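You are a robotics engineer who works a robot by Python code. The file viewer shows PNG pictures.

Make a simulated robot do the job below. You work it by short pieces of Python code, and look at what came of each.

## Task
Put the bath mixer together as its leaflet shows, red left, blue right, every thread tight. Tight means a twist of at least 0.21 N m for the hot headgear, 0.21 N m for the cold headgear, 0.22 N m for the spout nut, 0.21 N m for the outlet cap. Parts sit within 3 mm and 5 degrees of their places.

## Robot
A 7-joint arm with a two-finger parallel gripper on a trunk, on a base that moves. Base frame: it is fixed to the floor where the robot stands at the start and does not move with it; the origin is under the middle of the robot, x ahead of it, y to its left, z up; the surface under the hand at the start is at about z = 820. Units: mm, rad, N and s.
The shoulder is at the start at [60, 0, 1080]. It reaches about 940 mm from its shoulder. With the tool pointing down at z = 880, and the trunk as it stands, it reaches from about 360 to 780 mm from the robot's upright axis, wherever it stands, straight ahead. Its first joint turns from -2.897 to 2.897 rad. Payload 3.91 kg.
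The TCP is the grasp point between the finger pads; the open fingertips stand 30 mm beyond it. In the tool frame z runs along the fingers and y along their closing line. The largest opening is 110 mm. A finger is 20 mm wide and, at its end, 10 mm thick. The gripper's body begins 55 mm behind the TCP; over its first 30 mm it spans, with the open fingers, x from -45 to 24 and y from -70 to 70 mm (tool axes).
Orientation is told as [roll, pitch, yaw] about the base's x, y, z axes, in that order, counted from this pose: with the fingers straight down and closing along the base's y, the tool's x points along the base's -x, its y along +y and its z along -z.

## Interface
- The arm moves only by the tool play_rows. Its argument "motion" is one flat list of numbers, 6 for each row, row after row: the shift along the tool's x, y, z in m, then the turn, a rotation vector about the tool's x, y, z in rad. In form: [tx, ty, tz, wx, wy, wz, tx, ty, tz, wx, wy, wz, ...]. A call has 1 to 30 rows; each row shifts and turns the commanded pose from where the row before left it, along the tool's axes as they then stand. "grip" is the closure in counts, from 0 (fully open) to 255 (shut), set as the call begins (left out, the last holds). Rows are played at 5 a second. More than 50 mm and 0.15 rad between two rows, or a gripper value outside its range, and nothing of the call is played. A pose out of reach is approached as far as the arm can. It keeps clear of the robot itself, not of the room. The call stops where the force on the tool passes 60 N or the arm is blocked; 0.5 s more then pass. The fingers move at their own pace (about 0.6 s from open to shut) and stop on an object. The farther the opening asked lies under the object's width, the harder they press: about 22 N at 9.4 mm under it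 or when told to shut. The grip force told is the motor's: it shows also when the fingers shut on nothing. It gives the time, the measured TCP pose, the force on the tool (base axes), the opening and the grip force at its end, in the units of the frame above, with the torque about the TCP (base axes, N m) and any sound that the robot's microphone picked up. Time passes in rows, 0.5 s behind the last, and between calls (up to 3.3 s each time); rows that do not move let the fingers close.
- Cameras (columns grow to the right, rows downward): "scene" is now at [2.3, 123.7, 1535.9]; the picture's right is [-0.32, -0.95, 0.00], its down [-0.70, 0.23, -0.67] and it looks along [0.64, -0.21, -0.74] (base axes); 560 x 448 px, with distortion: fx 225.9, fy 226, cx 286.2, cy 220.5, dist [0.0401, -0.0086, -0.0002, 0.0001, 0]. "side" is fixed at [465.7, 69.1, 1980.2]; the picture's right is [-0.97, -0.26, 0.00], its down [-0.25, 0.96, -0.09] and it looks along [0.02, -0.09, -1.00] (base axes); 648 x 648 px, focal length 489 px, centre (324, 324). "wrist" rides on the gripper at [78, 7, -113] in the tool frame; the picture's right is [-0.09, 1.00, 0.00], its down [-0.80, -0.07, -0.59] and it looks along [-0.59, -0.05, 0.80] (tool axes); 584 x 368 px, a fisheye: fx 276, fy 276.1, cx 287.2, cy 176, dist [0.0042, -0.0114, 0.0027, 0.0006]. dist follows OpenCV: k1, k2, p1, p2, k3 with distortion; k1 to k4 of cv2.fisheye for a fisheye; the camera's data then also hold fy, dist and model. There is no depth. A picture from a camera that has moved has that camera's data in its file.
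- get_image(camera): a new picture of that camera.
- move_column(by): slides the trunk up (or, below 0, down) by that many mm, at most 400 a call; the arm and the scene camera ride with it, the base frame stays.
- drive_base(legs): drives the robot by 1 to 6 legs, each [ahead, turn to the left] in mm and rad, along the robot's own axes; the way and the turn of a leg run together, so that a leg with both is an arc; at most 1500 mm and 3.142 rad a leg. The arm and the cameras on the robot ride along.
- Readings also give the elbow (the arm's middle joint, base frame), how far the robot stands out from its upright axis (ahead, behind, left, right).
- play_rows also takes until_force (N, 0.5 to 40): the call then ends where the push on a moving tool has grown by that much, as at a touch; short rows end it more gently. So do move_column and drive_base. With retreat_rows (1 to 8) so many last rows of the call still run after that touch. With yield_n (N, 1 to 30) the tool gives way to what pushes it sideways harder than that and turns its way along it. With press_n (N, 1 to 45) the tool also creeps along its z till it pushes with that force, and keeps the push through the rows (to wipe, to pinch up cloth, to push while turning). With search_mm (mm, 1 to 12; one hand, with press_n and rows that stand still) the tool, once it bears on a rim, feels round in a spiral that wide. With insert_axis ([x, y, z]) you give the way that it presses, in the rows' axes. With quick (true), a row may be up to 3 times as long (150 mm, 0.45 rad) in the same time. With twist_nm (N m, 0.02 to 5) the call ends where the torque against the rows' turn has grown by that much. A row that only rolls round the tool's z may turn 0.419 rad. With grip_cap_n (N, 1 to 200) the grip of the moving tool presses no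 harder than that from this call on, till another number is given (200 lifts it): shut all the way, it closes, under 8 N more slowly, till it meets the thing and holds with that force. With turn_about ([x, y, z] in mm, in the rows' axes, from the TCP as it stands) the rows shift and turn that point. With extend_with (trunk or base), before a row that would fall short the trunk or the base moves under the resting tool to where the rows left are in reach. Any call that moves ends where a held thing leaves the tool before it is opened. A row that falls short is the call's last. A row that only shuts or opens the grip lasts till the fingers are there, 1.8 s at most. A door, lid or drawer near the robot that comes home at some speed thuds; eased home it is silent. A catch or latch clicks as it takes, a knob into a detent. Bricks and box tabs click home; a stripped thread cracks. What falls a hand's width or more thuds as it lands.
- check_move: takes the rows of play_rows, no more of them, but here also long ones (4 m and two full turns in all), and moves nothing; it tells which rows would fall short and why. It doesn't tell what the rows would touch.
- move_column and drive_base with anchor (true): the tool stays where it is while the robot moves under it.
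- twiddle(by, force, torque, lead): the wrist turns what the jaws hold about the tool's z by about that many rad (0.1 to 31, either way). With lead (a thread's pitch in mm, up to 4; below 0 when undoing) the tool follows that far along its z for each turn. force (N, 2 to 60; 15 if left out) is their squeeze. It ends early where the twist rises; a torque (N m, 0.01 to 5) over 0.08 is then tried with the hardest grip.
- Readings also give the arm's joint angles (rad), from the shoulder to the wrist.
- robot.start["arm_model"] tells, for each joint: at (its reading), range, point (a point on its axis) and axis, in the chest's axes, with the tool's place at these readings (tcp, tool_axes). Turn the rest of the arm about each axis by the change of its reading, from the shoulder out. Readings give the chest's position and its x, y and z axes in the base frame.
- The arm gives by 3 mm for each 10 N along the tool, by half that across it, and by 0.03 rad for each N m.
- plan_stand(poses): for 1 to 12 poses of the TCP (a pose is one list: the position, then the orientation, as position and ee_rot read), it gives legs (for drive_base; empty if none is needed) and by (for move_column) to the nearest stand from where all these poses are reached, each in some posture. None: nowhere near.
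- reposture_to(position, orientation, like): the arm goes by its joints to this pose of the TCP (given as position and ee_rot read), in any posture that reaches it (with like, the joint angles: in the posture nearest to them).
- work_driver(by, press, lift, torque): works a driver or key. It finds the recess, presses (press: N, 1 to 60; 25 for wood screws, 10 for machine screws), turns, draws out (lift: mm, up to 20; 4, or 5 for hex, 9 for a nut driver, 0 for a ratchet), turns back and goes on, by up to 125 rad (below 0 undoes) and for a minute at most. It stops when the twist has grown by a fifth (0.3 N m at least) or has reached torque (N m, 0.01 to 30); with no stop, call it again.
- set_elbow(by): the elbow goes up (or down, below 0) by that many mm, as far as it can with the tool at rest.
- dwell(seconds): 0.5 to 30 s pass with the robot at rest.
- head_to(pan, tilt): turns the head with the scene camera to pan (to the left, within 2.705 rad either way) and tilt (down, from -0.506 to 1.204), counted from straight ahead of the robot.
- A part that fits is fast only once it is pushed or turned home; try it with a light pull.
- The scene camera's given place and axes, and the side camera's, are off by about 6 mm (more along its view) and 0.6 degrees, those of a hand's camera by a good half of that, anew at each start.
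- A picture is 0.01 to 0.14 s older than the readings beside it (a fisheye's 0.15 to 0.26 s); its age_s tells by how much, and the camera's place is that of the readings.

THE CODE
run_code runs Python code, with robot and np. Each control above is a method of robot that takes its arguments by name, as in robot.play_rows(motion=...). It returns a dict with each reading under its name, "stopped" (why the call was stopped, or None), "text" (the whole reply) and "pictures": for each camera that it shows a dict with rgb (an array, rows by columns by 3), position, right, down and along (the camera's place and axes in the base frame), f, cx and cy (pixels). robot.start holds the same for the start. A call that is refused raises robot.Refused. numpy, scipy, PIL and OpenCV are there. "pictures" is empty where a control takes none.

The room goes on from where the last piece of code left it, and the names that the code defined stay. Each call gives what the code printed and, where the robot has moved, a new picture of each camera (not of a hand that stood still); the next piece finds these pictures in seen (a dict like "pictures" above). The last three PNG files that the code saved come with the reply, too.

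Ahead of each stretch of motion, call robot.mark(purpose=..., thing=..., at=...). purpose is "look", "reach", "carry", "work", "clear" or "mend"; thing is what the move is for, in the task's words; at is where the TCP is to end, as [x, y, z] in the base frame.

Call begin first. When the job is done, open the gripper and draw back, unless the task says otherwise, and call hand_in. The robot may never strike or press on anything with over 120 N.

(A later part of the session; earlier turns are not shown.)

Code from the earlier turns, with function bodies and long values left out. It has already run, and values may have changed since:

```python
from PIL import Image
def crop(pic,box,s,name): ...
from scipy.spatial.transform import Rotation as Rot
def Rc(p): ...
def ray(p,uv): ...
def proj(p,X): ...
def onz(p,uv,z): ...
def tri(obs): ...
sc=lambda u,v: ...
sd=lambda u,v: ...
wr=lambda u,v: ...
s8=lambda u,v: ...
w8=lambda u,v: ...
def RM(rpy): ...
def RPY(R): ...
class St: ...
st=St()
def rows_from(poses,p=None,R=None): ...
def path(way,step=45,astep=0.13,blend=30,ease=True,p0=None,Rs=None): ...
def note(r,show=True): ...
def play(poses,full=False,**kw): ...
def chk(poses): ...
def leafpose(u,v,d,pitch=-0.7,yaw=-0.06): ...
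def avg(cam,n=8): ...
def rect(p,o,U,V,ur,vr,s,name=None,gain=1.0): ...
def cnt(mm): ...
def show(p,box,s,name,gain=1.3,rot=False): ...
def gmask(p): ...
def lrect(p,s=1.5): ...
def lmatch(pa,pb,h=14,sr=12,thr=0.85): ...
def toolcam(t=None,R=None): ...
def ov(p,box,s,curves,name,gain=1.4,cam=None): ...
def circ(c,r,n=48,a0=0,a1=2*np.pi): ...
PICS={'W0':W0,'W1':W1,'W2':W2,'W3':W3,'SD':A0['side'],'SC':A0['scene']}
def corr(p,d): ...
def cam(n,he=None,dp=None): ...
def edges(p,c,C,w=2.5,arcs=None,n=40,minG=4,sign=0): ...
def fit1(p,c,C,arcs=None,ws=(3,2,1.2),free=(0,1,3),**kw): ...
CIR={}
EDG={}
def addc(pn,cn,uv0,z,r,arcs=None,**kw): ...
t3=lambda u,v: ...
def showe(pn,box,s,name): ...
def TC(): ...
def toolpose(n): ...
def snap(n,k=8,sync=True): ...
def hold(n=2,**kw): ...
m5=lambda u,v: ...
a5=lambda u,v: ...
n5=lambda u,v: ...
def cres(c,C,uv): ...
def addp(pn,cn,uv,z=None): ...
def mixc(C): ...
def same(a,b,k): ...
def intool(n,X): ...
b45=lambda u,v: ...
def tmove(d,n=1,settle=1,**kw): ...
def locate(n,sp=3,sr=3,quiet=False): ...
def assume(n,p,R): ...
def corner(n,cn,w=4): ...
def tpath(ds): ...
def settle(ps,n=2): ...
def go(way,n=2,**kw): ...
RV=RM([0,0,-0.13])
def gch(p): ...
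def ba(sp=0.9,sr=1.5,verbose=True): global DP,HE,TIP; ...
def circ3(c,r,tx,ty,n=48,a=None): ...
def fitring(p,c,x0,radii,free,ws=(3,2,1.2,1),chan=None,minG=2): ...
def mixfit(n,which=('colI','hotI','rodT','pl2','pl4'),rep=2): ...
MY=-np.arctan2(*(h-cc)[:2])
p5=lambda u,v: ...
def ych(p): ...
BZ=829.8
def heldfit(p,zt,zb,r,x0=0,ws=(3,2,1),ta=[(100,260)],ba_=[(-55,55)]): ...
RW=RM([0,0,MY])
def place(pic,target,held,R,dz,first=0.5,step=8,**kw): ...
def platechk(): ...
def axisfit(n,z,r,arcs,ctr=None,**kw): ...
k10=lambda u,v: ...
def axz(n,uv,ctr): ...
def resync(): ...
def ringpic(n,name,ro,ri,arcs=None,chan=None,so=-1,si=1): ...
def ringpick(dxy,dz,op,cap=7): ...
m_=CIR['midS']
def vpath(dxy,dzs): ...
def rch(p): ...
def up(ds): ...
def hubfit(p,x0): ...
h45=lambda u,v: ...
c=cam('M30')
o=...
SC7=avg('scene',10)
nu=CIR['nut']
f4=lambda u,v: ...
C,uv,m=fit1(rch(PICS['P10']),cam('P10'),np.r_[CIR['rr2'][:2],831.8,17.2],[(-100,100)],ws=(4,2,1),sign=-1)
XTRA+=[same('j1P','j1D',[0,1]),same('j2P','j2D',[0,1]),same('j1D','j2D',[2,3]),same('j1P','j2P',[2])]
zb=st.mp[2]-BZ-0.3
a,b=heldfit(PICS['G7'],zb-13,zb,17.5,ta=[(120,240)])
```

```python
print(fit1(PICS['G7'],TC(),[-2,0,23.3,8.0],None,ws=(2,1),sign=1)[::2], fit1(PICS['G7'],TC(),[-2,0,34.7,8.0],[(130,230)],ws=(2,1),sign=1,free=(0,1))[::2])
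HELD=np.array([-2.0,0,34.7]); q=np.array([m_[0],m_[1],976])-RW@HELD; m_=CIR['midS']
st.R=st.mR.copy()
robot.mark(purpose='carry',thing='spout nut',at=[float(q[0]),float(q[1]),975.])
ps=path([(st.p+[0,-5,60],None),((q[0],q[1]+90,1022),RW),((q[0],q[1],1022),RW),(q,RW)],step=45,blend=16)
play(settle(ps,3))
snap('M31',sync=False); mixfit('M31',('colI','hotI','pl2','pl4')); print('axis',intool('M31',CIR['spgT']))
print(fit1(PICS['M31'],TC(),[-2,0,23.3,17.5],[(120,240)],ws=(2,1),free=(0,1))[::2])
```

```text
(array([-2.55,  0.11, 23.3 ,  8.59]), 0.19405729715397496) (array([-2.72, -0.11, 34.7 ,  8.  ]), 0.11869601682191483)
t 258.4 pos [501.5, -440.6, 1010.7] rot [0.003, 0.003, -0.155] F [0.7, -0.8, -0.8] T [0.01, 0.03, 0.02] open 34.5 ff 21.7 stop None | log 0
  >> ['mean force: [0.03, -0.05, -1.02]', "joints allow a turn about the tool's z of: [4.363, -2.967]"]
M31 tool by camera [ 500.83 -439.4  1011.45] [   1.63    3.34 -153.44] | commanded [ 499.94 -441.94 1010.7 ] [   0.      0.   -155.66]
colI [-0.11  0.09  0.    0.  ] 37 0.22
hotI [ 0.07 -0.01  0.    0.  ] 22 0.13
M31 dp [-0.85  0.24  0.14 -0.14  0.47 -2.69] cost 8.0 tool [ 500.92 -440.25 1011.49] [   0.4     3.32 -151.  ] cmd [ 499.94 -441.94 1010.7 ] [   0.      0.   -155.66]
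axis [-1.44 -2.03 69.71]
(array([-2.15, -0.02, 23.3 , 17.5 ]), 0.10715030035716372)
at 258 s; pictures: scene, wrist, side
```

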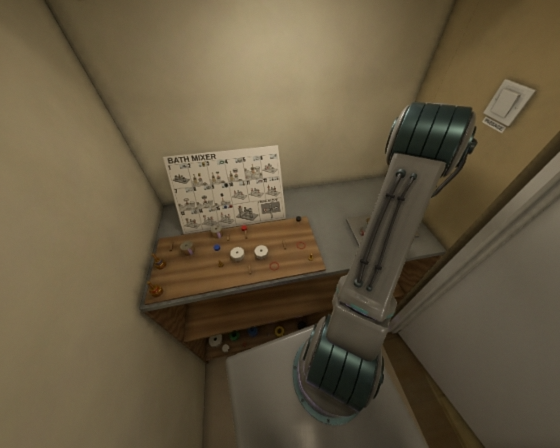

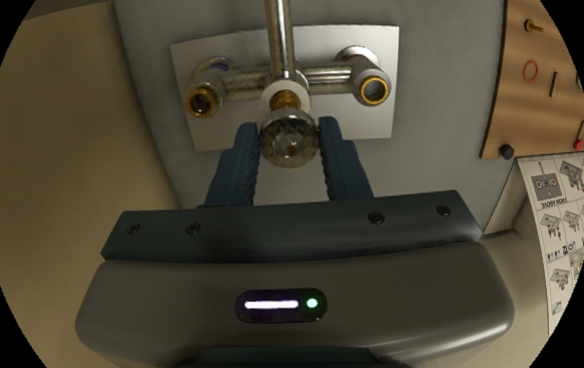

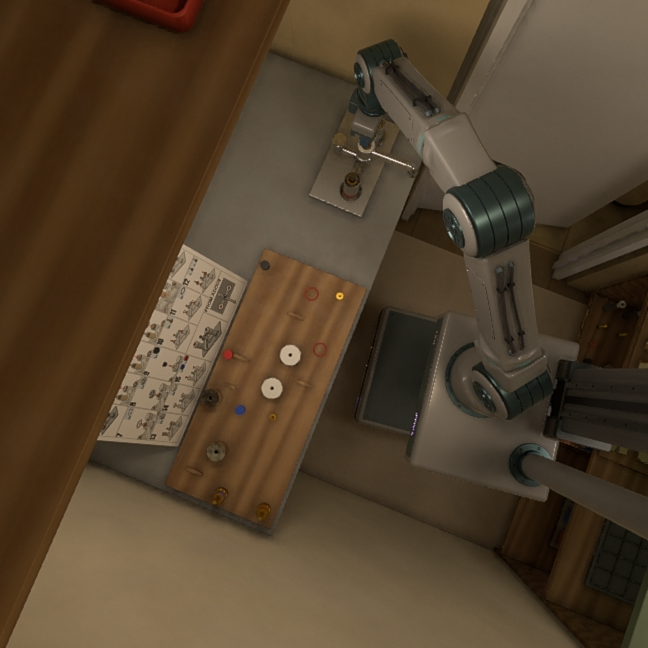

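```python
HELD=np.array([-2.25,0,34.7])
place('M31',CIR['spgT'],HELD,RW,3,first=0.35,step=16)
snap('M32',sync=False); mixfit('M32',('colI','hotI','pl2','pl4')); a=intool('M32',CIR['spgT']); print('axis',a)
st.p,st.R=toolpose('M32')
play(vpath((a-HELD)[:2]*0.8,[0.5,1.5,1.5,1.5,1.5,1.5,1.5,1.5]),until_force=4)
snap('M33',sync=False); mixfit('M33',('colI','hotI','pl2','pl4')); print('axis',intool('M33',CIR['spgT']))
show(PICS['M33'],(225,70,355,190),7,'a.png',1.6);
```

```text
t 259.7 pos [500.7, -443.8, 978.9] rot [0.003, 0.003, -0.155] F [-0.6, 0.7, 0.1] T [-0.01, -0.01, 0.0] open 34.5 ff 21.9 stop None | log 0
  >> ['mean force: [0.23, -0.4, -0.97]', "joints allow a turn about the tool's z of: [4.363, -2.967]"]
M32 tool by camera [ 500.17 -444.11  979.08] [   3.18    4.16 -153.42] | commanded [ 499.6  -442.06  979.47] [   0.      0.   -155.66]
colI [0.03 0.01 0.   0.  ] 37 0.3
hotI [0.01 0.01 0.   0.  ] 22 0.12
M32 dp [ 0.68 -0.12 -0.27 -0.05 -0.18 -0.06] cost 8.3 tool [ 500.08 -443.42  979.22] [   2.99    4.13 -153.48] cmd [ 499.6  -442.06  979.47] [   0.      0.   -155.66]
axis [-1.72  1.15 37.45]
t 262.0 pos [500.0, -443.1, 971.7] rot [0.003, 0.003, -0.155] F [0.3, -0.1, 0.9] T [0.0, 0.03, 0.02] open 34.5 ff 21.7 stop stopped in row 8: the force on the tool changed by as much as was asked; the commanded pose now lies on the row's line, as far along as the tool got | log 0
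  >> ["joints allow a turn about the tool's z of: [4.363, -2.967]", "stopped in row 8: the force on the tool changed by as much as was asked; the commanded pose now lies on the row's line, as far along as the tool got"]
M33 tool by camera [ 500.37 -442.14  970.65] [   3.29    3.18 -153.7 ] | commanded [ 500.  -443.1  971.7] [   3.    3. -155.]
colI [-0. -0.  0.  0.] 38 0.25
hotI [ 0.01 -0.04  0.    0.  ] 22 0.12
M33 dp [-0.24 -0.39 -0.78  0.36 -0.76  0.48] cost 8.6 tool [ 499.5  -442.27  971.02] [   3.      3.57 -154.54] cmd [ 500.  -443.1  971.7] [   3.    3. -155.]
axis [-2.42  0.13 29.24]
at 262 s; pictures: scene, wrist, side, a.png
```

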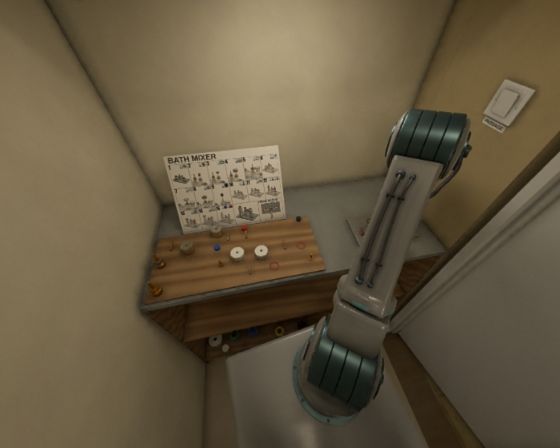

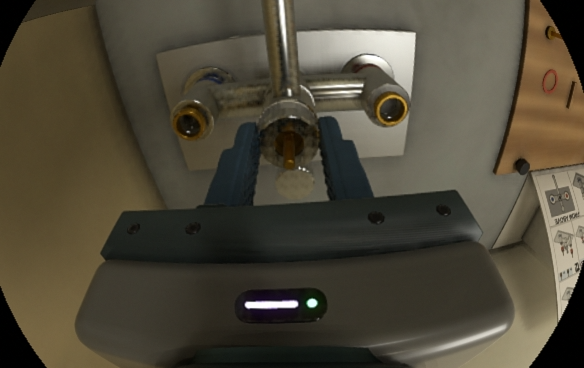

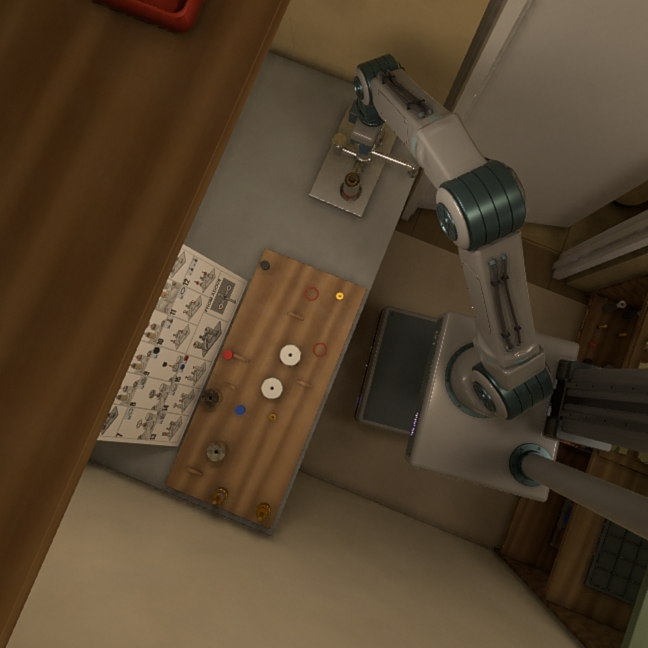

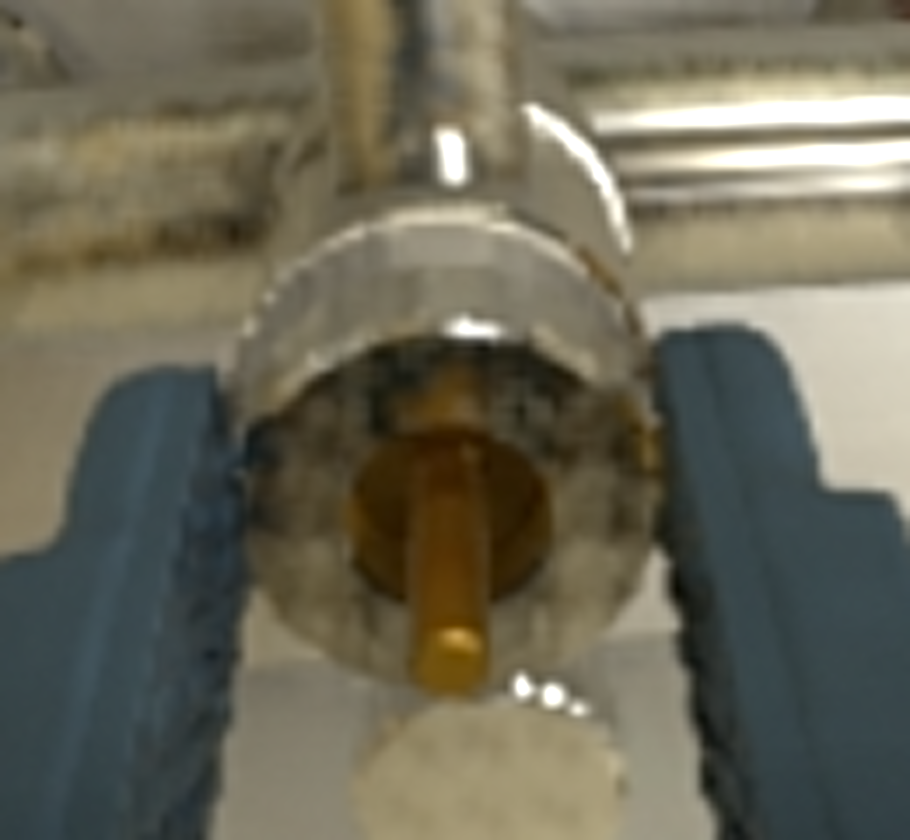

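```python
robot.mark(purpose='work',thing='spout nut',at=[502,-442.4,964])
st.p,st.R=toolpose('M33')
q=np.array([m_[0],m_[1],st.p[2]-1.0])
play([(st.p.copy(),st.R.copy()),(q,RW)],grip=cnt(42))
r=robot.twiddle(by=31,force=15,torque=0.3,lead=1.5); note(r); resync(); print(r['text'].split('head pan')[1])
snap('M34',sync=False)
print(fit1(PICS['M34'],TC(),[0,0,22,17.5],[(110,250)],ws=(3,2,1),free=(1,2),n=60)[::2])
SD8=platechk(); crop(SD8,(320,110,430,215),7,'a.png')
```

```text
t 263.2 pos [500.6, -442.1, 969.1] rot [-0.002, -0.005, -0.156] F [-0.3, 0.5, 0.4] T [0.0, 0.01, 0.0] open 42.2 ff 0.1 stop None | log 0
  >> ["joints allow a turn about the tool's z of: [4.363, -2.967]"]
t 321.3 pos [503.2, -441.3, 964.6] rot [0.007, -0.001, 2.101] F [0.1, 0.7, 0.4] T [-0.02, 0.02, -0.04] open 53.5 ff 0.1 stop None | log 0
, tilt: [-0.323, 0.833]
fingers rolled: 19.722
strokes: 7
M34 tool by camera [ 499.67 -441.9   963.54] [   7.89    0.46 2100.27] | commanded [ 503.2 -441.3  964.6] [   7.   -1. 2101.]
(array([ 0.  , -0.17, 22.92, 17.5 ]), 0.15681649761345753)
plate [array([308.16, 194.16], dtype=float32), array([360.81, 216.06], dtype=float32)] was 308.11 193.88 / 360.14 216.59
at 321 s; pictures: scene, wrist, side, a.png
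```

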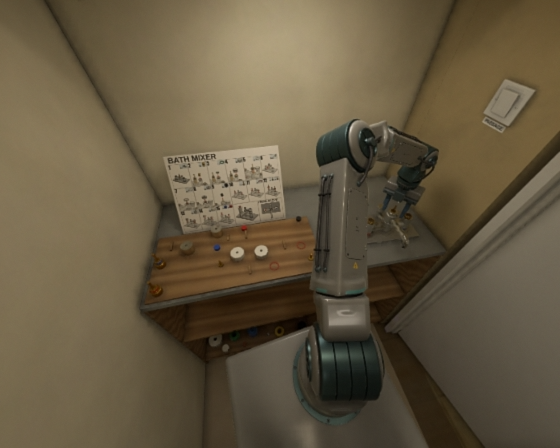

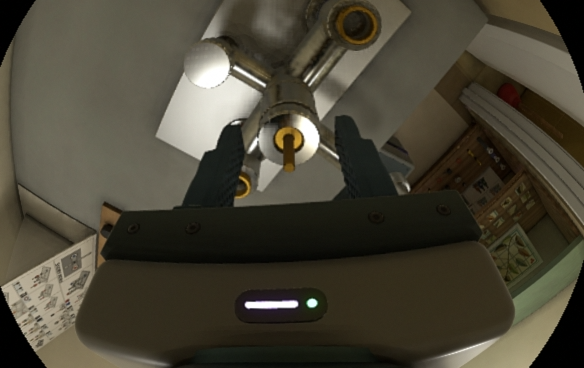

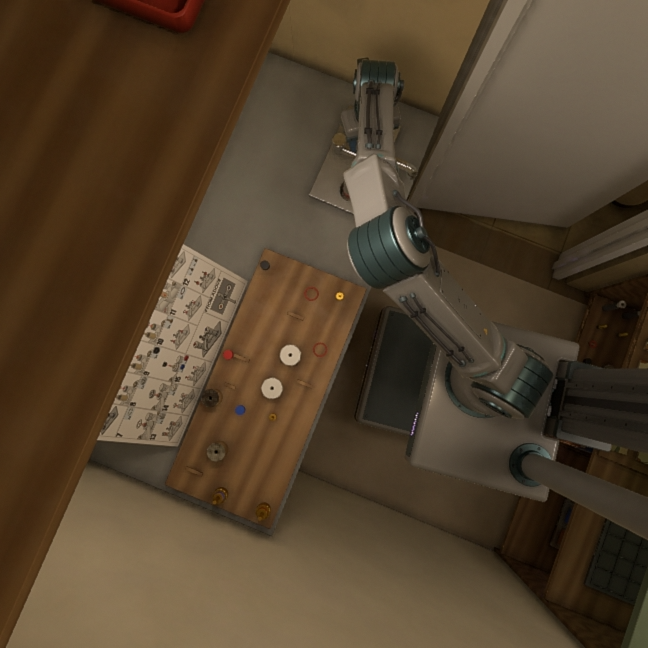

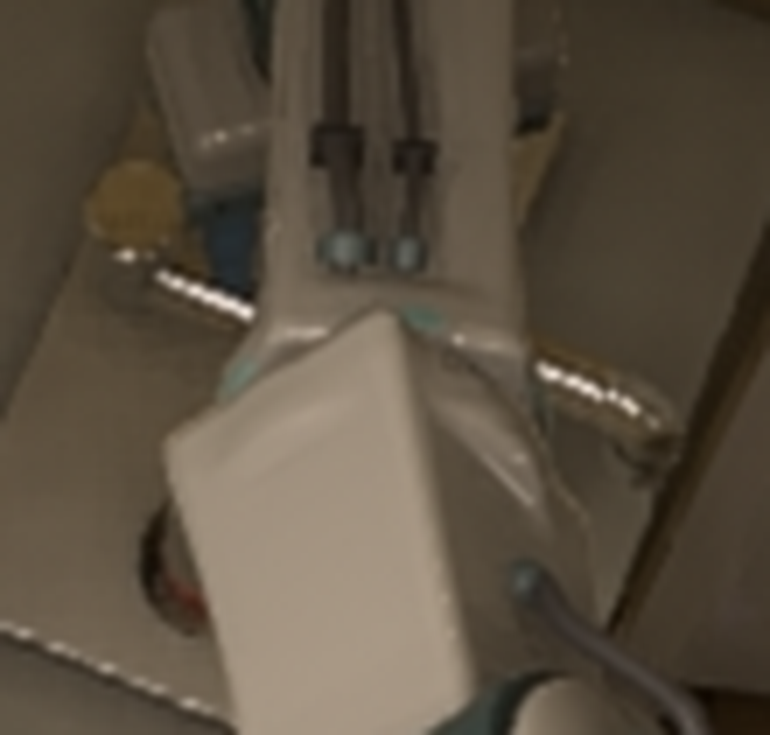

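```python
r=robot.twiddle(by=20,force=15,torque=0.3,lead=1.5); note(r); resync(); print(r['text'].split('head pan')[1])
snap('M35',sync=False)
print(fit1(PICS['M35'],TC(),[0,0,22,17.5],[(110,250)],ws=(3,2,1),free=(1,2),n=60)[::2])
SD8=platechk(); crop(SD8,(320,110,430,215),7,'a.png')
```

```text
t 362.9 pos [501.5, -441.8, 960.9] rot [0.002, -0.006, -1.974] F [-1.5, 0.7, -0.1] T [0.03, -0.01, 0.03] open 53.5 ff 0.0 stop the twist at the wrist rose to the torque asked for | log 0
, tilt: [-0.323, 0.833]
fingers rolled: 6.528
strokes: 5
stopped: the twist at the wrist rose to the torque asked for
M35 tool by camera [ 501.15 -443.99  961.66] [    2.96    -8.11 -1973.48] | commanded [ 501.5 -441.8  960.9] [    2.    -6. -1974.]
(array([ 0.  , -0.02, 21.84, 17.5 ]), 0.12975639619954699)
plate [array([308.12, 193.97], dtype=float32), array([359.99, 216.59], dtype=float32)] was 308.11 193.88 / 360.14 216.59
at 363 s; pictures: scene, wrist, side, a.png
```

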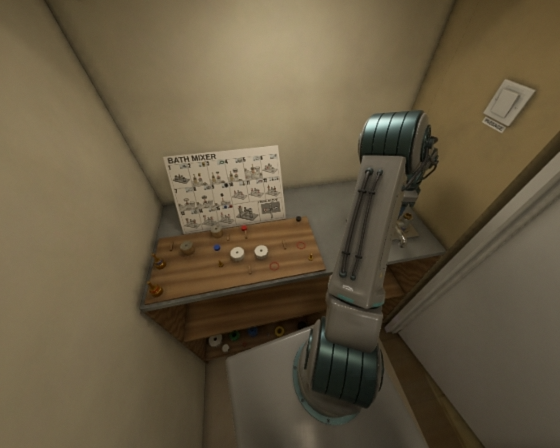

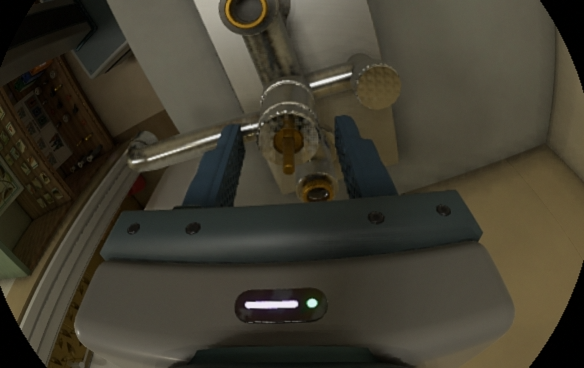

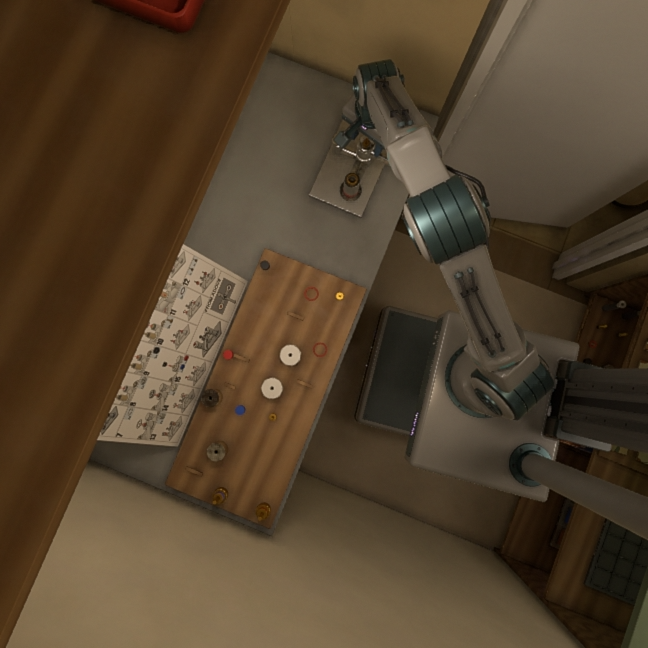

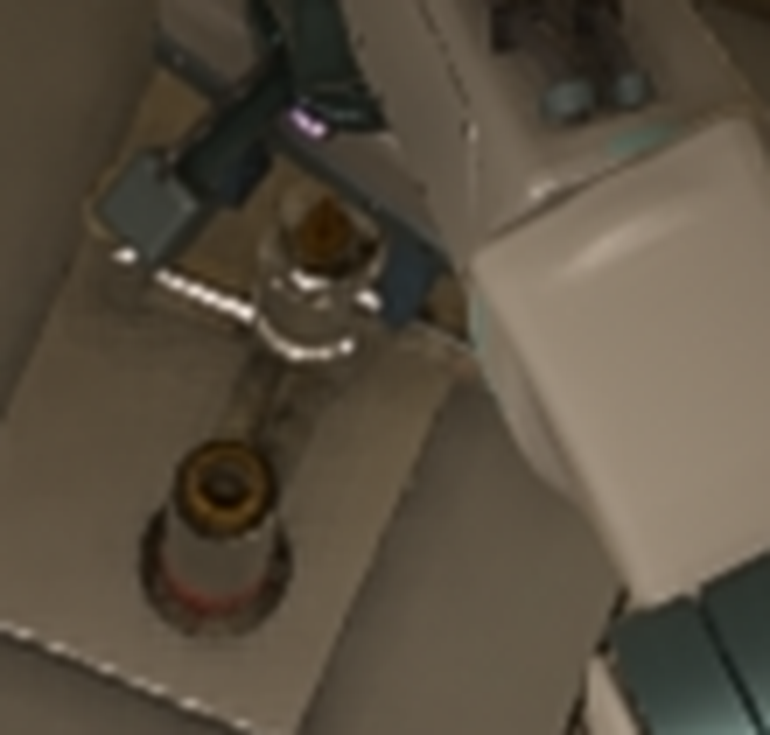

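```python
addc('M35','hotI',None,0,0,[(170,380)],ws=(4,2,1),sign=1); addc('M35','colI',None,0,0,[(20,160)],ws=(4,2,1)); addc('M35','rodT',None,0,0,ws=(3,2,1),minG=2)
print(proj(cam('M35'),CIR['pl4'][:3]),proj(cam('M35'),CIR['pl3'][:3])); addp('M35','pl4',corner('M35','pl4'))
locate('M35',1.5,1.5); a=intool('M35',CIR['spgT']); print(a)
c=cam('M35'); W_=np.array([np.cos(MY),np.sin(MY),0]); U_=np.array([-np.sin(MY),np.cos(MY),0])
Cn,uv,m=fit1(PICS['M35'],c,np.r_[m_[:2],940,17.5],[(-170,-20)],ws=(3,2,1),free=(2,)); print('nut top',Cn,m)
nz=lambda deg:np.r_[m_[:2]+120.4*np.array([np.cos(MY+np.pi+np.radians(deg)),np.sin(MY+np.pi+np.radians(deg))]),895+14]
cur=[circ(nz(0),11.7),circ(nz(0)-[0,0,14],11.7)]+[circ(np.r_[m_[:2],z],r,24) for z,r in((893,19.3),(928.5,18.9),(Cn[2],17.5))]
ov(PICS['M35'],(110,50,410,200),5.5,cur,'a.png',1.6,c);
```

```text
M35 hotI [ 513.19 -369.17  907.62   10.03] 21 0.11
M35 colI [ 489.73 -516.92  907.63    9.5 ] 13 0.06
M35 rodT [ 501.5  -443.18  969.81    2.46] 34 0.26
[[399.03 162.78]] [[282.5  194.13]]
M35 dp [-0.16 -0.68 -1.7  -0.57  0.34 -0.12] cost 18.5 tool [ 501.76 -442.62  962.65] [    3.11    -8.7  -1973.18] cmd [ 501.5 -441.8  960.9] [    2.    -6. -1974.]
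[ 0.39 -0.09 20.88]
nut top [ 501.81 -442.42  941.41   17.5 ] 0.2652338798349977
at 363 s; pictures: a.png
```

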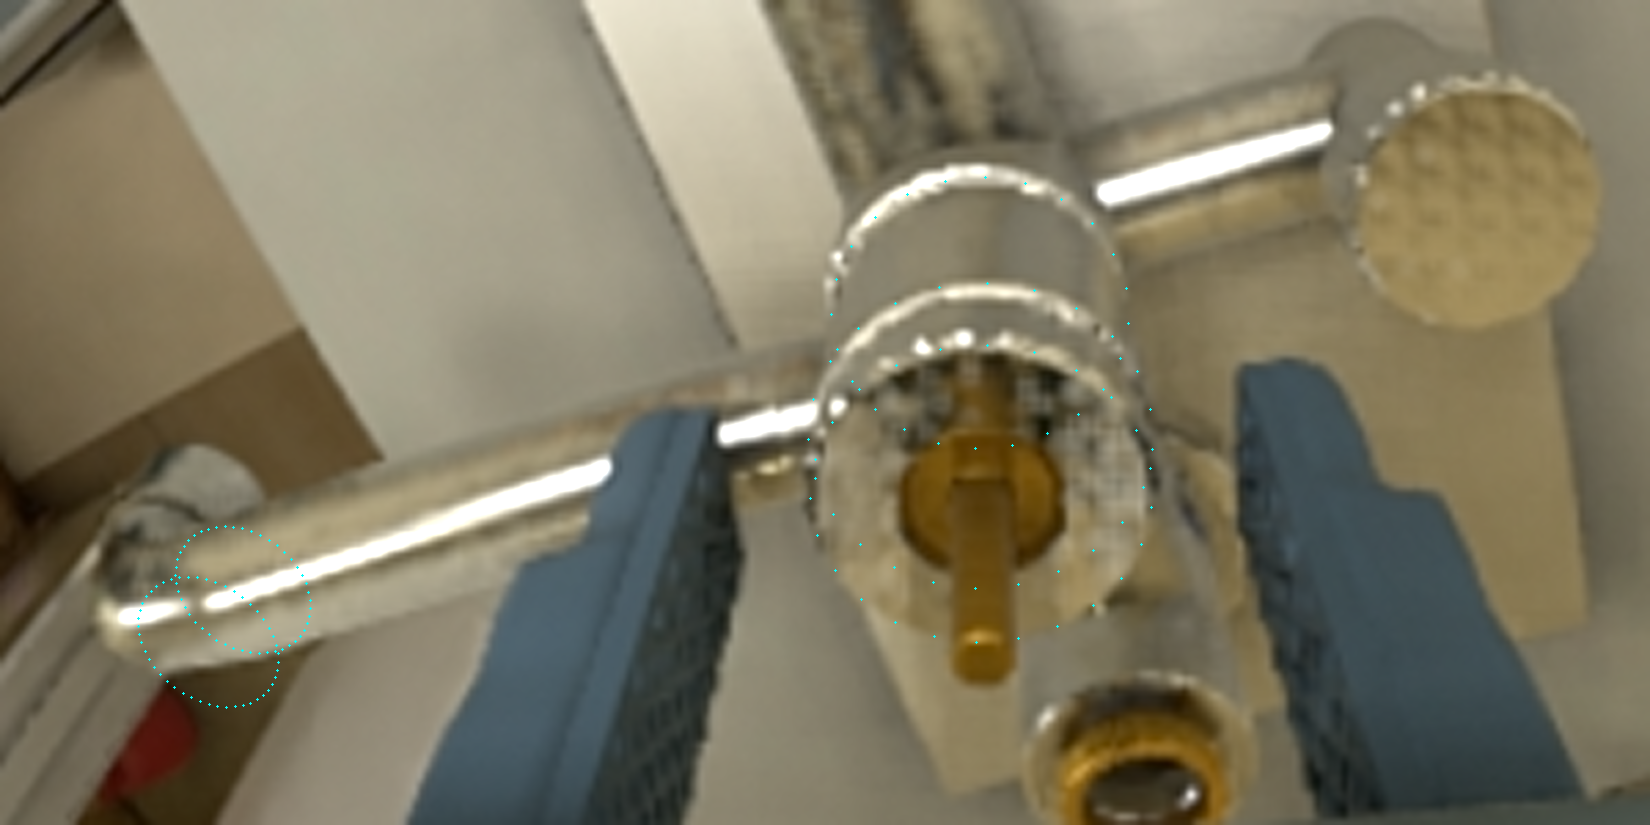

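```python
def spoutdeg(n,d0=-5,arcs=[(90,250)],z=895,ws=(3,2,1)):
    c=cam(n); X=nz(d0); X[2]=z
    C,uv,m=fit1(PICS[n],c,np.r_[X,11.7],arcs,ws=ws,free=(0,1))
    d=C[:2]-m_[:2]; print('nozzle',C,'r',np.linalg.norm(d),'deg',np.degrees((np.arctan2(d[1],d[0])-MY-np.pi+np.pi)%(2*np.pi)-np.pi),m); return C
Cz=spoutdeg('M35',-5,[(0,130)])
ov(PICS['M35'],(110,110,200,190),10,[circ(Cz[:3],11.7),circ(Cz[:3]+[0,0,14],11.7)],'a.png',1.6,c);
```

```text
nozzle [ 387.83 -412.1   895.     11.7 ] r 117.9404811042261 deg -5.974531526811824 0.5479598402011729
at 363 s; pictures: a.png
```

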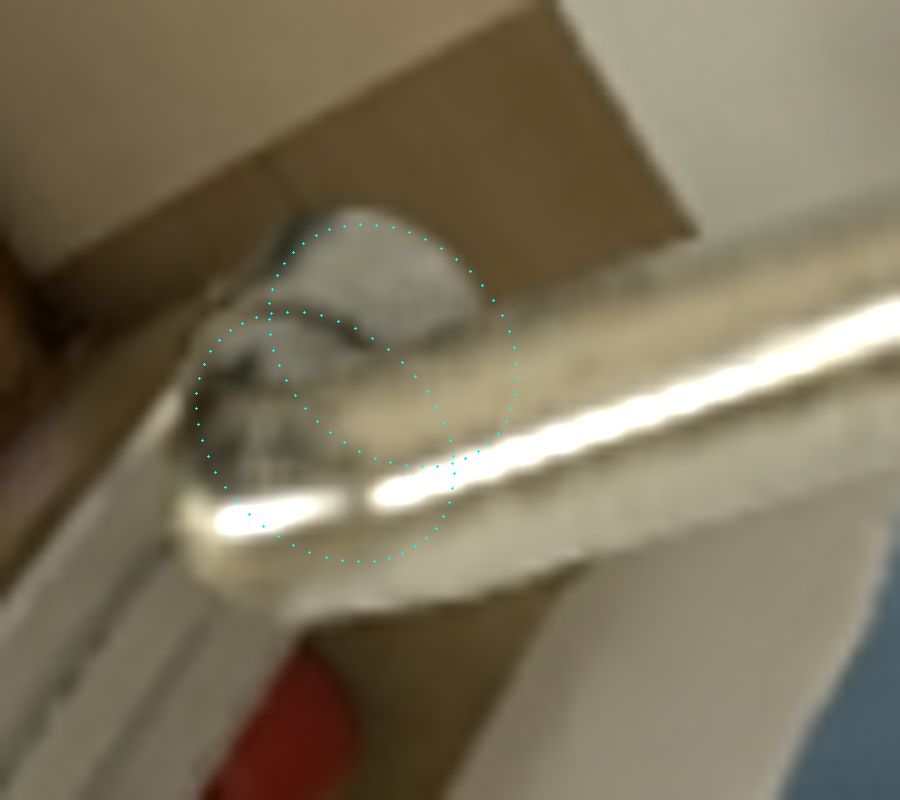

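```python
for k in [k for k in EDG if k[0]=='M35']: EDG.pop(k)
st.p,st.R=toolpose('M35'); st.p[2]=961.8
def onarm(r,deg,z): a=MY+np.pi+np.radians(deg); return np.r_[m_[:2]+r*np.array([np.cos(a),np.sin(a)]),z]
q=onarm(68,0.5,938)
robot.mark(purpose='mend',thing='spout',at=[float(v) for v in q])
go([((st.p[0],st.p[1],1012),None),((q[0]+25,q[1]-3,1012),RM([0,0,-0.9])),((q[0],q[1],985),RW),(q,RW)],blend=15,astep=0.145,step=35,n=3,grip=cnt(48))
snap('M36',sync=False)
show(PICS['M36'],(130,0,450,210),4.5,'a.png',1.6);
```

```text
t 367.0 pos [434.4, -431.4, 938.1] rot [0.002, 0.005, -0.159] F [-0.8, -0.5, -0.7] T [0.03, -0.02, -0.03] open 47.3 ff 0.0 stop None | log 0
  >> ['mean force: [0.25, 0.42, -0.06]', "joints allow a turn about the tool's z of: [4.538, -2.967]"]
M36 tool by camera [ 434.85 -431.46  938.29] [   2.69    4.   -159.79] | commanded [ 434.54 -432.46  938.  ] [   0.      0.   -155.66]
at 367 s; pictures: scene, wrist, side, a.png
```

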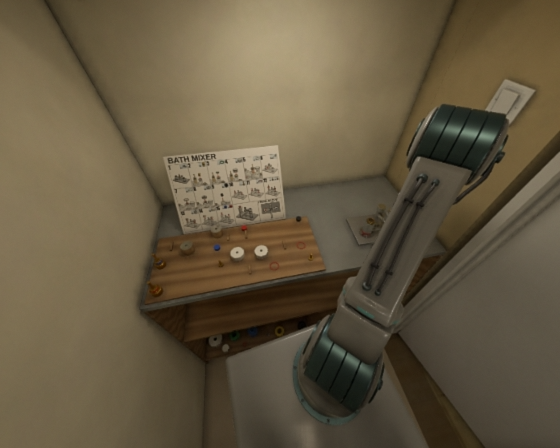

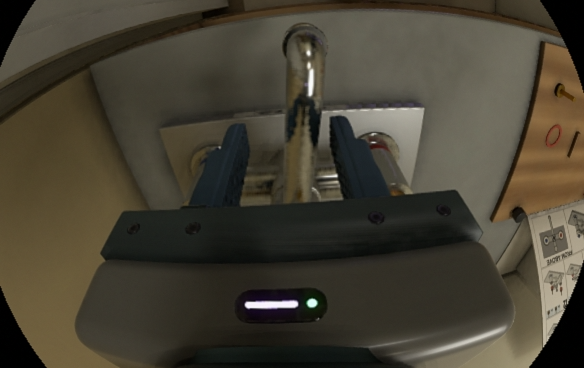

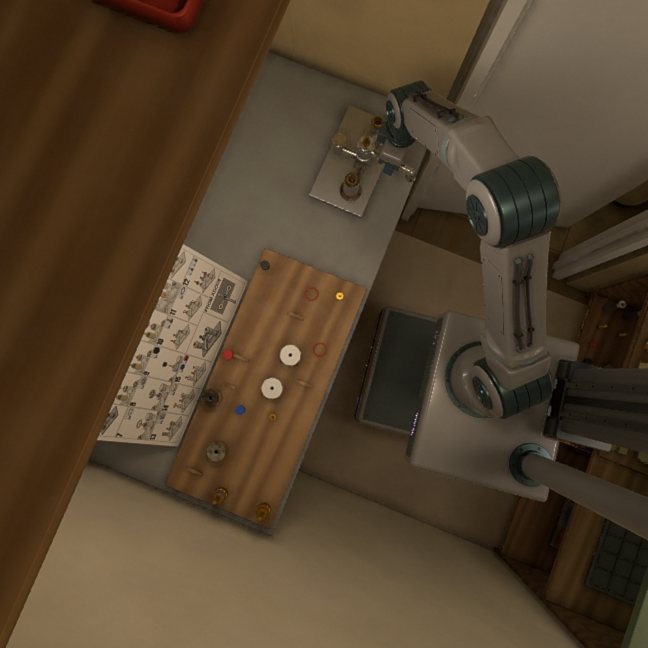

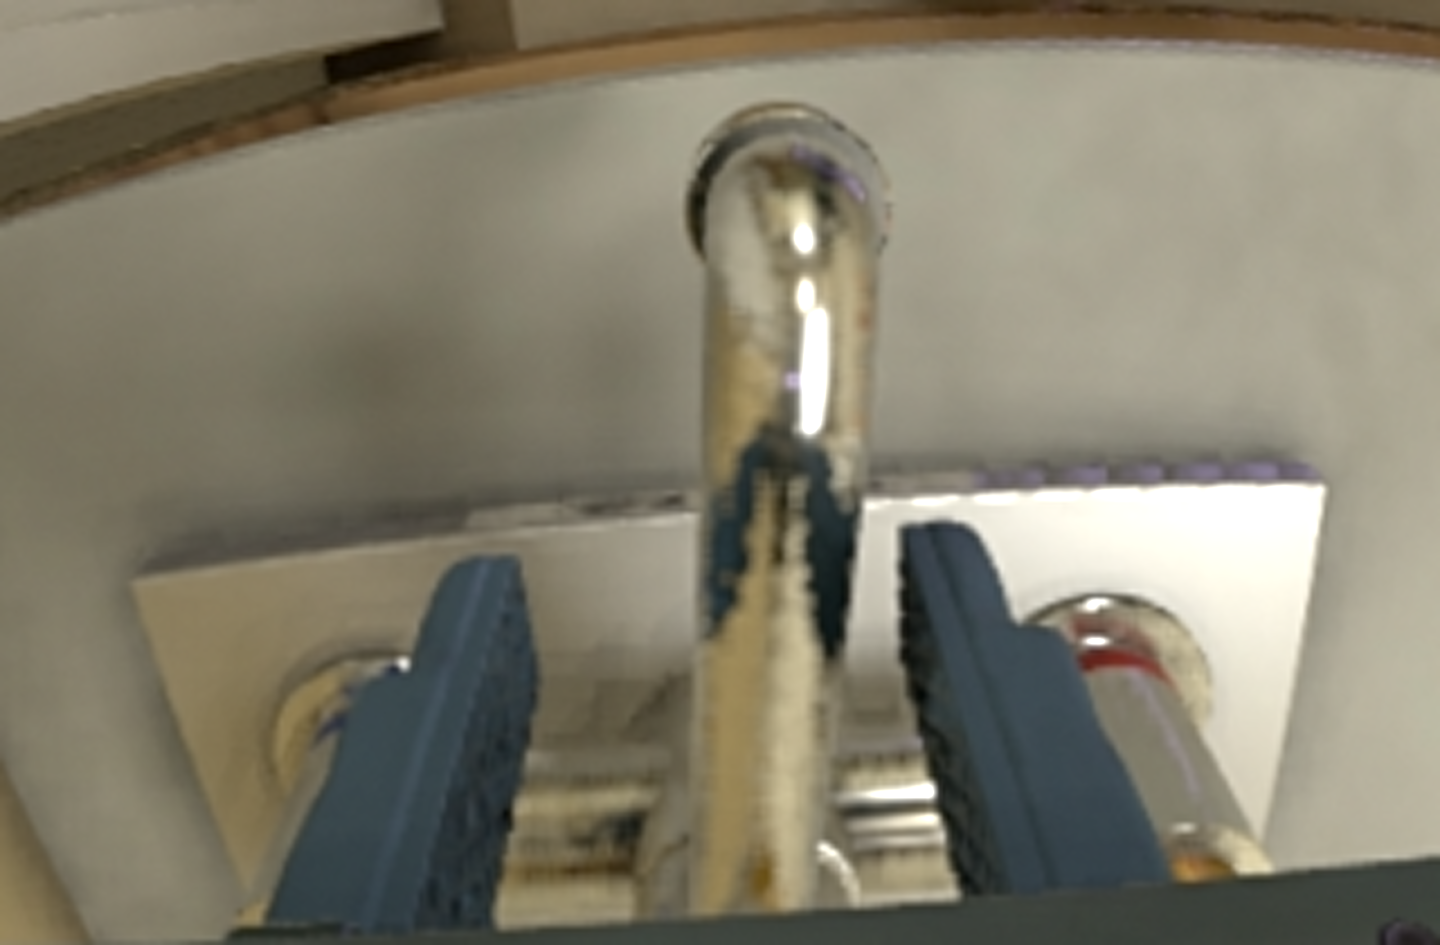

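```python
CIR['pl1']=np.r_[CIR['pl2'][:3]+CIR['pl3'][:3]-CIR['pl4'][:3],0]
def armfit(n):
    for k in('pl1','pl3'): addp(n,k,corner(n,k,4))
    locate(n,0.7,1.5); return spoutdeg(n,armfit.d,[(90,270)],z=909,ws=(5,3,1.5,1))
armfit.d=-6; C0=armfit('M36')
r=hold(9,grip=255,grip_cap_n=7)
snap('M37',sync=False); armfit.d=0
show(PICS['M37'],(130,0,450,210),4,'a.png',1.6);
```

```text
M36 dp [ 0.17 -0.35  0.03  0.29  0.63 -2.11] cost 3.2 tool [ 434.62 -431.15  938.04] [   1.97    4.36 -157.72] cmd [ 434.54 -432.46  938.  ] [   0.      0.   -155.66]
nozzle [ 386.22 -410.    909.     11.7 ] r 120.04782561847111 deg -6.749476295515006 0.3665645614670962
t 373.8 pos [434.8, -426.2, 937.5] rot [0.01, 0.002, -0.166] F [0.3, 12.1, -0.4] T [0.22, 0.01, -0.11] open 24.2 ff 5.8 stop None | log 0
  >> ['mean force: [0.14, 9.04, 0.78]', "joints allow a turn about the tool's z of: [4.538, -2.967]"]
M37 tool by camera [ 436.17 -426.39  937.62] [  11.13    5.53 -163.51] | commanded [ 434.54 -432.46  938.  ] [   0.      0.   -155.66]
at 374 s; pictures: scene, wrist, side, a.png
```

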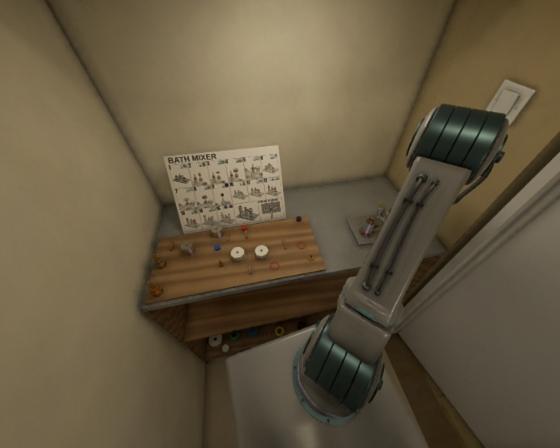

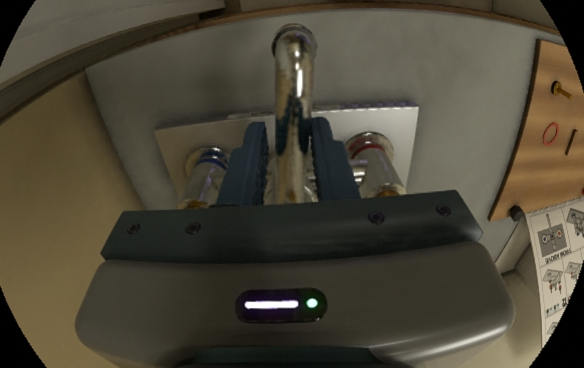

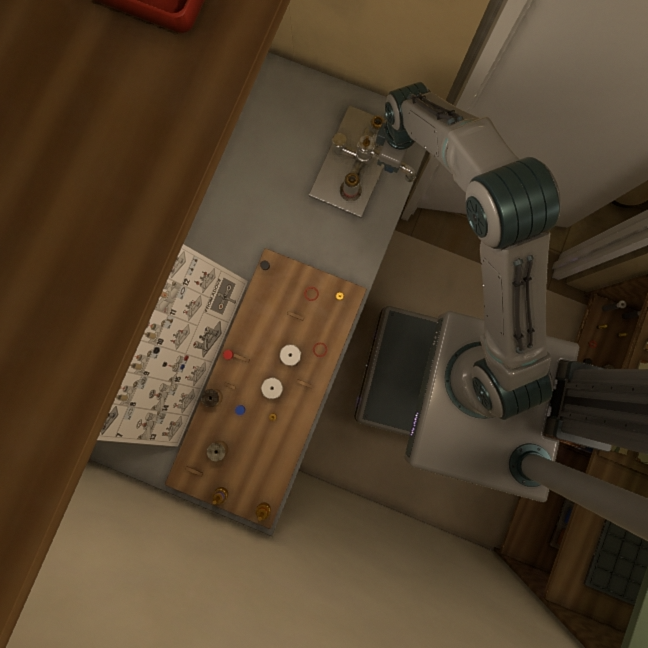

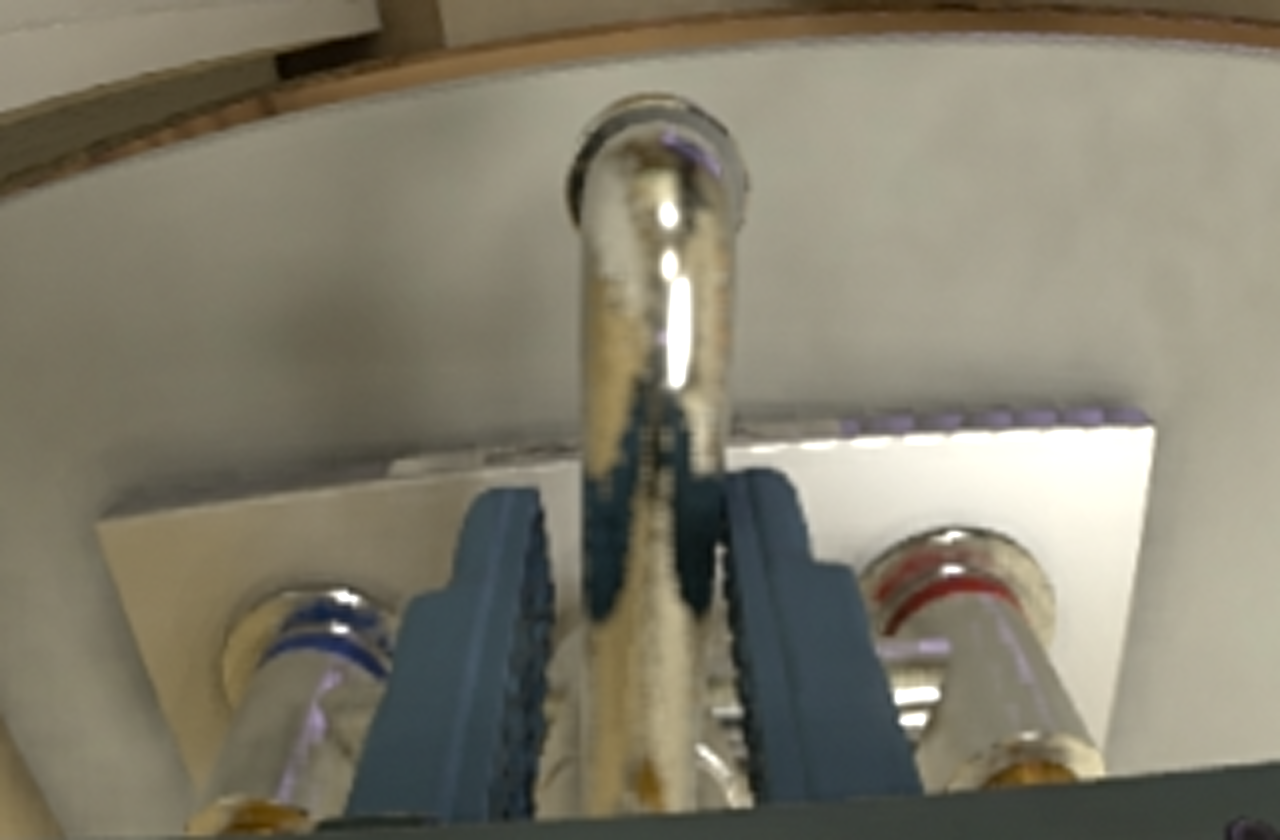

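```python
r=hold(1,grip=cnt(46),grip_cap_n=200)
snap('M38',sync=False); armfit.d=-6; C1=armfit('M38')
st.p,st.R=toolpose('M38')
robot.mark(purpose='mend',thing='spout nut',at=[float(m_[0]),float(m_[1]),964.5])
go([((st.p[0],st.p[1],985),RW),((m_[0],m_[1],985),RW),((m_[0],m_[1],975),RW)],blend=8,step=30,n=3)
snap('M39',sync=False); mixfit('M39',('colI','hotI','pl2','pl4')); a=intool('M39',CIR['spgT']); print('axis',a)
show(PICS['M39'],(225,70,355,190),7,'a.png',1.6);
```

```text
t 377.8 pos [435.6, -424.7, 937.9] rot [0.022, 0.004, -0.175] F [-0.4, 0.0, 0.3] T [0.0, -0.01, -0.02] open 46.7 ff 0.1 stop None | log 0
  >> ['mean force: [0.36, 0.58, -0.14]', "joints allow a turn about the tool's z of: [4.538, -2.967]"]
M38 tool by camera [ 436.   -425.4   937.47] [  23.05    6.53 -173.23] | commanded [ 434.54 -432.46  938.  ] [   0.      0.   -155.66]
M38 dp [ 0.25 -0.02 -0.33  0.08  0.62 -1.39] cost 1.7 tool [ 435.87 -425.04  937.73] [  22.74    6.6  -171.74] cmd [ 434.54 -432.46  938.  ] [   0.      0.   -155.66]
nozzle [ 386.77 -410.63  909.     11.7 ] r 119.3496702960399 deg -6.529362849364657 0.1908232408546045
t 379.5 pos [501.8, -448.0, 977.5] rot [-0.022, -0.005, -0.147] F [0.0, 0.4, -1.1] T [0.02, 0.01, 0.0] open 46.7 ff 0.0 stop None | log 0
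  >> ['mean force: [0.04, -0.06, -0.52]', "joints allow a turn about the tool's z of: [4.363, -2.967]"]
M39 tool by camera [ 501.68 -447.61  975.99] [ -20.98   -3.65 -145.64] | commanded [ 501.81 -442.42  975.  ] [   0.      0.   -155.66]
colI [ 0.04 -0.02  0.    0.  ] 38 0.13
hotI [-0.    0.02  0.    0.  ] 22 0.11
M39 dp [ 0.61  0.51 -0.29 -0.27  0.45  0.4 ] cost 7.0 tool [ 502.1  -447.    976.54] [ -20.4    -3.97 -145.68] cmd [ 501.81 -442.42  975.  ] [   0.      0.   -155.66]
axis [ 1.08  5.2  34.66]
at 380 s; pictures: scene, wrist, side, a.png
```

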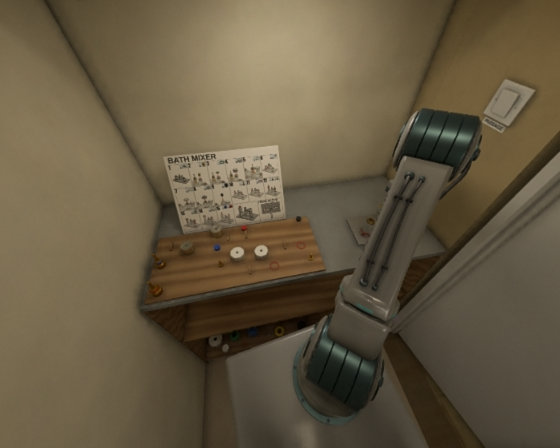

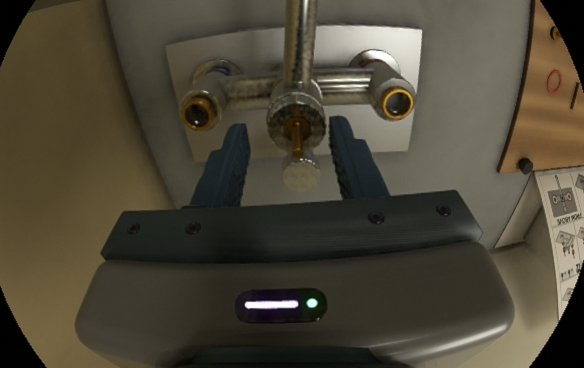

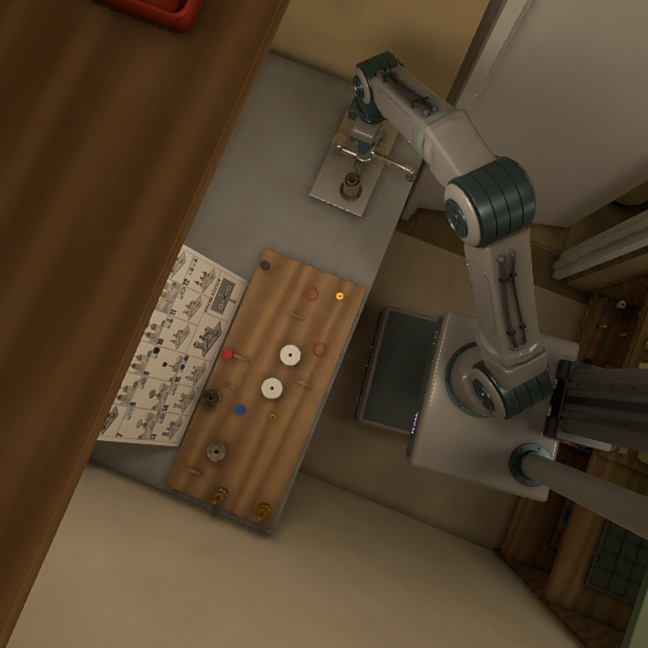

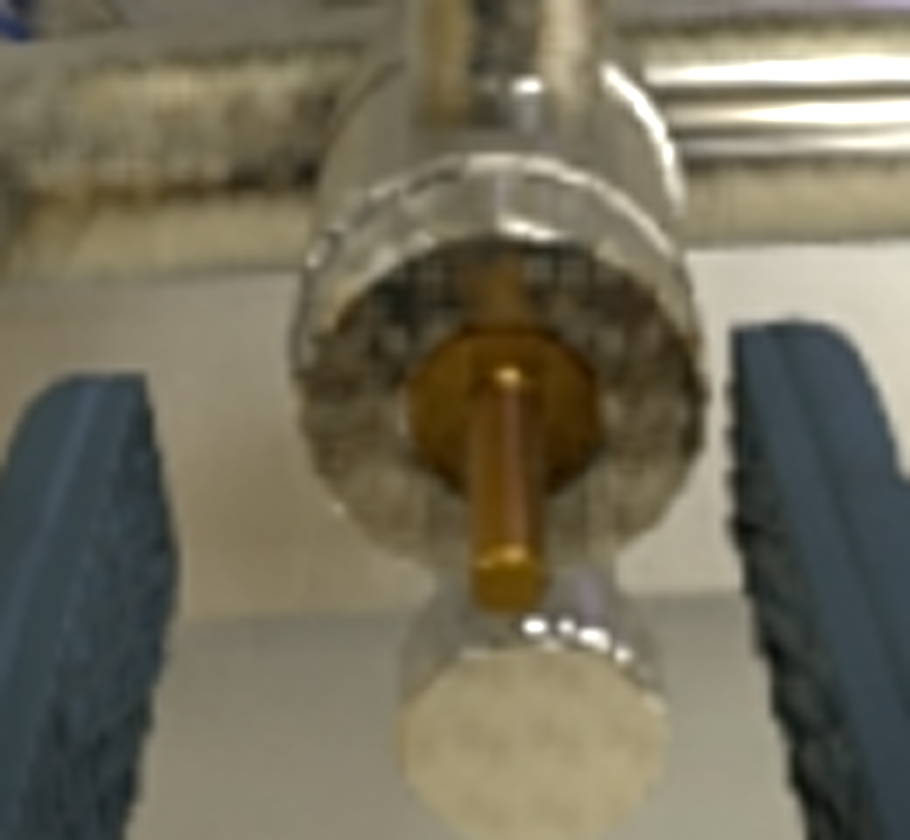

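```python
place('M39',np.r_[m_[:2],964.3],np.zeros(3),RW,0,first=0.3,n=2,grip=cnt(43))
snap('M40',sync=False); mixfit('M40',('colI','hotI','pl2','pl4')); a=intool('M40',CIR['spgT']); print('axis',a)
if np.hypot(*a[:2])<1.6:
    st.p,st.R=toolpose('M40')
    hold(1,grip=255)
    def roll(ds,lead=1.5):
        out=[]; q=st.p.copy(); R=st.R.copy()
        for d in ds:
            R=R@Rot.from_rotvec([0,0,d]).as_matrix(); q=q+R[:,2]*d/(2*np.pi)*lead; out.append((q.copy(),R.copy()))
        return out
    play(roll([-0.1,-0.2,-0.3,-0.4,-0.4,-0.4,-0.2,0]),full=True)
    snap('M41',sync=False)
```

```text
t 380.4 pos [502.6, -443.4, 964.1] rot [-0.001, -0.001, -0.154] F [0.6, 0.4, -0.1] T [-0.01, -0.04, -0.01] open 42.6 ff 0.0 stop None | log 0
  >> ['mean force: [0.18, -0.09, 0.05]', "joints allow a turn about the tool's z of: [4.363, -2.967]"]
M40 tool by camera [ 500.49 -442.31  965.13] [   0.01    2.51 -153.66] | commanded [ 501.81 -442.42  964.3 ] [   0.      0.   -155.66]
colI [0.03 0.01 0.   0.  ] 37 0.29
hotI [-0.    0.02  0.    0.  ] 21 0.13
M40 dp [0.03 0.31 1.01 0.17 0.32 0.02] cost 11.6 tool [ 501.31 -442.43  964.49] [   0.29    2.66 -153.49] cmd [ 501.81 -442.42  964.3 ] [   0.      0.   -155.66]
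axis [-0.56  0.09 22.71]
t 381.2 pos [501.0, -441.0, 963.7] rot [0.0, -0.001, -0.154] F [-0.3, 1.8, -0.4] T [0.01, 0.01, -0.01] open 34.0 ff 22.2 stop None | log 0
  >> ['mean force: [0.2, 1.08, 0.37]', "joints allow a turn about the tool's z of: [4.363, -2.967]"]
time: 383.0
position: [502.3, -443.5, 964.4]
ee_rot: [0.0, 0.004, 1.852]
ft_force: [2.6, 0.4, -0.3]
torque: [0.04, 0.0, -0.07]
opening: 33.6
finger_force: 22.0
joint angles: [1.147, 0.74, 0.426, 1.504, -0.346, 0.969, -2.475]
elbow: [258.1, -250.7, 1335.2]
joints allow a turn about the tool's z of: [6.283, -0.873]
trunk travel left (down, up): [-525.0, 85.0]
robot x, y, heading: [67.4, 1.2, -0.006]
stands out: [494.0, 250.0, 258.0, 543.0]
chest position: [69.8, 0.1, 1080.0]
chest axes: [[1.0, -0.0017, -0.0003], [0.0017, 1.0, 0.0002], [0.0003, -0.0002, 1.0]]
head pan, tilt: [-0.323, 0.833]
M41 tool by camera [ 502.12 -442.23  965.35] [   0.27    3.47 1852.01] | commanded [ 501.31 -442.43  964.96] [   2.3    -1.37 1846.51]
at 383 s; pictures: scene, wrist, side
```

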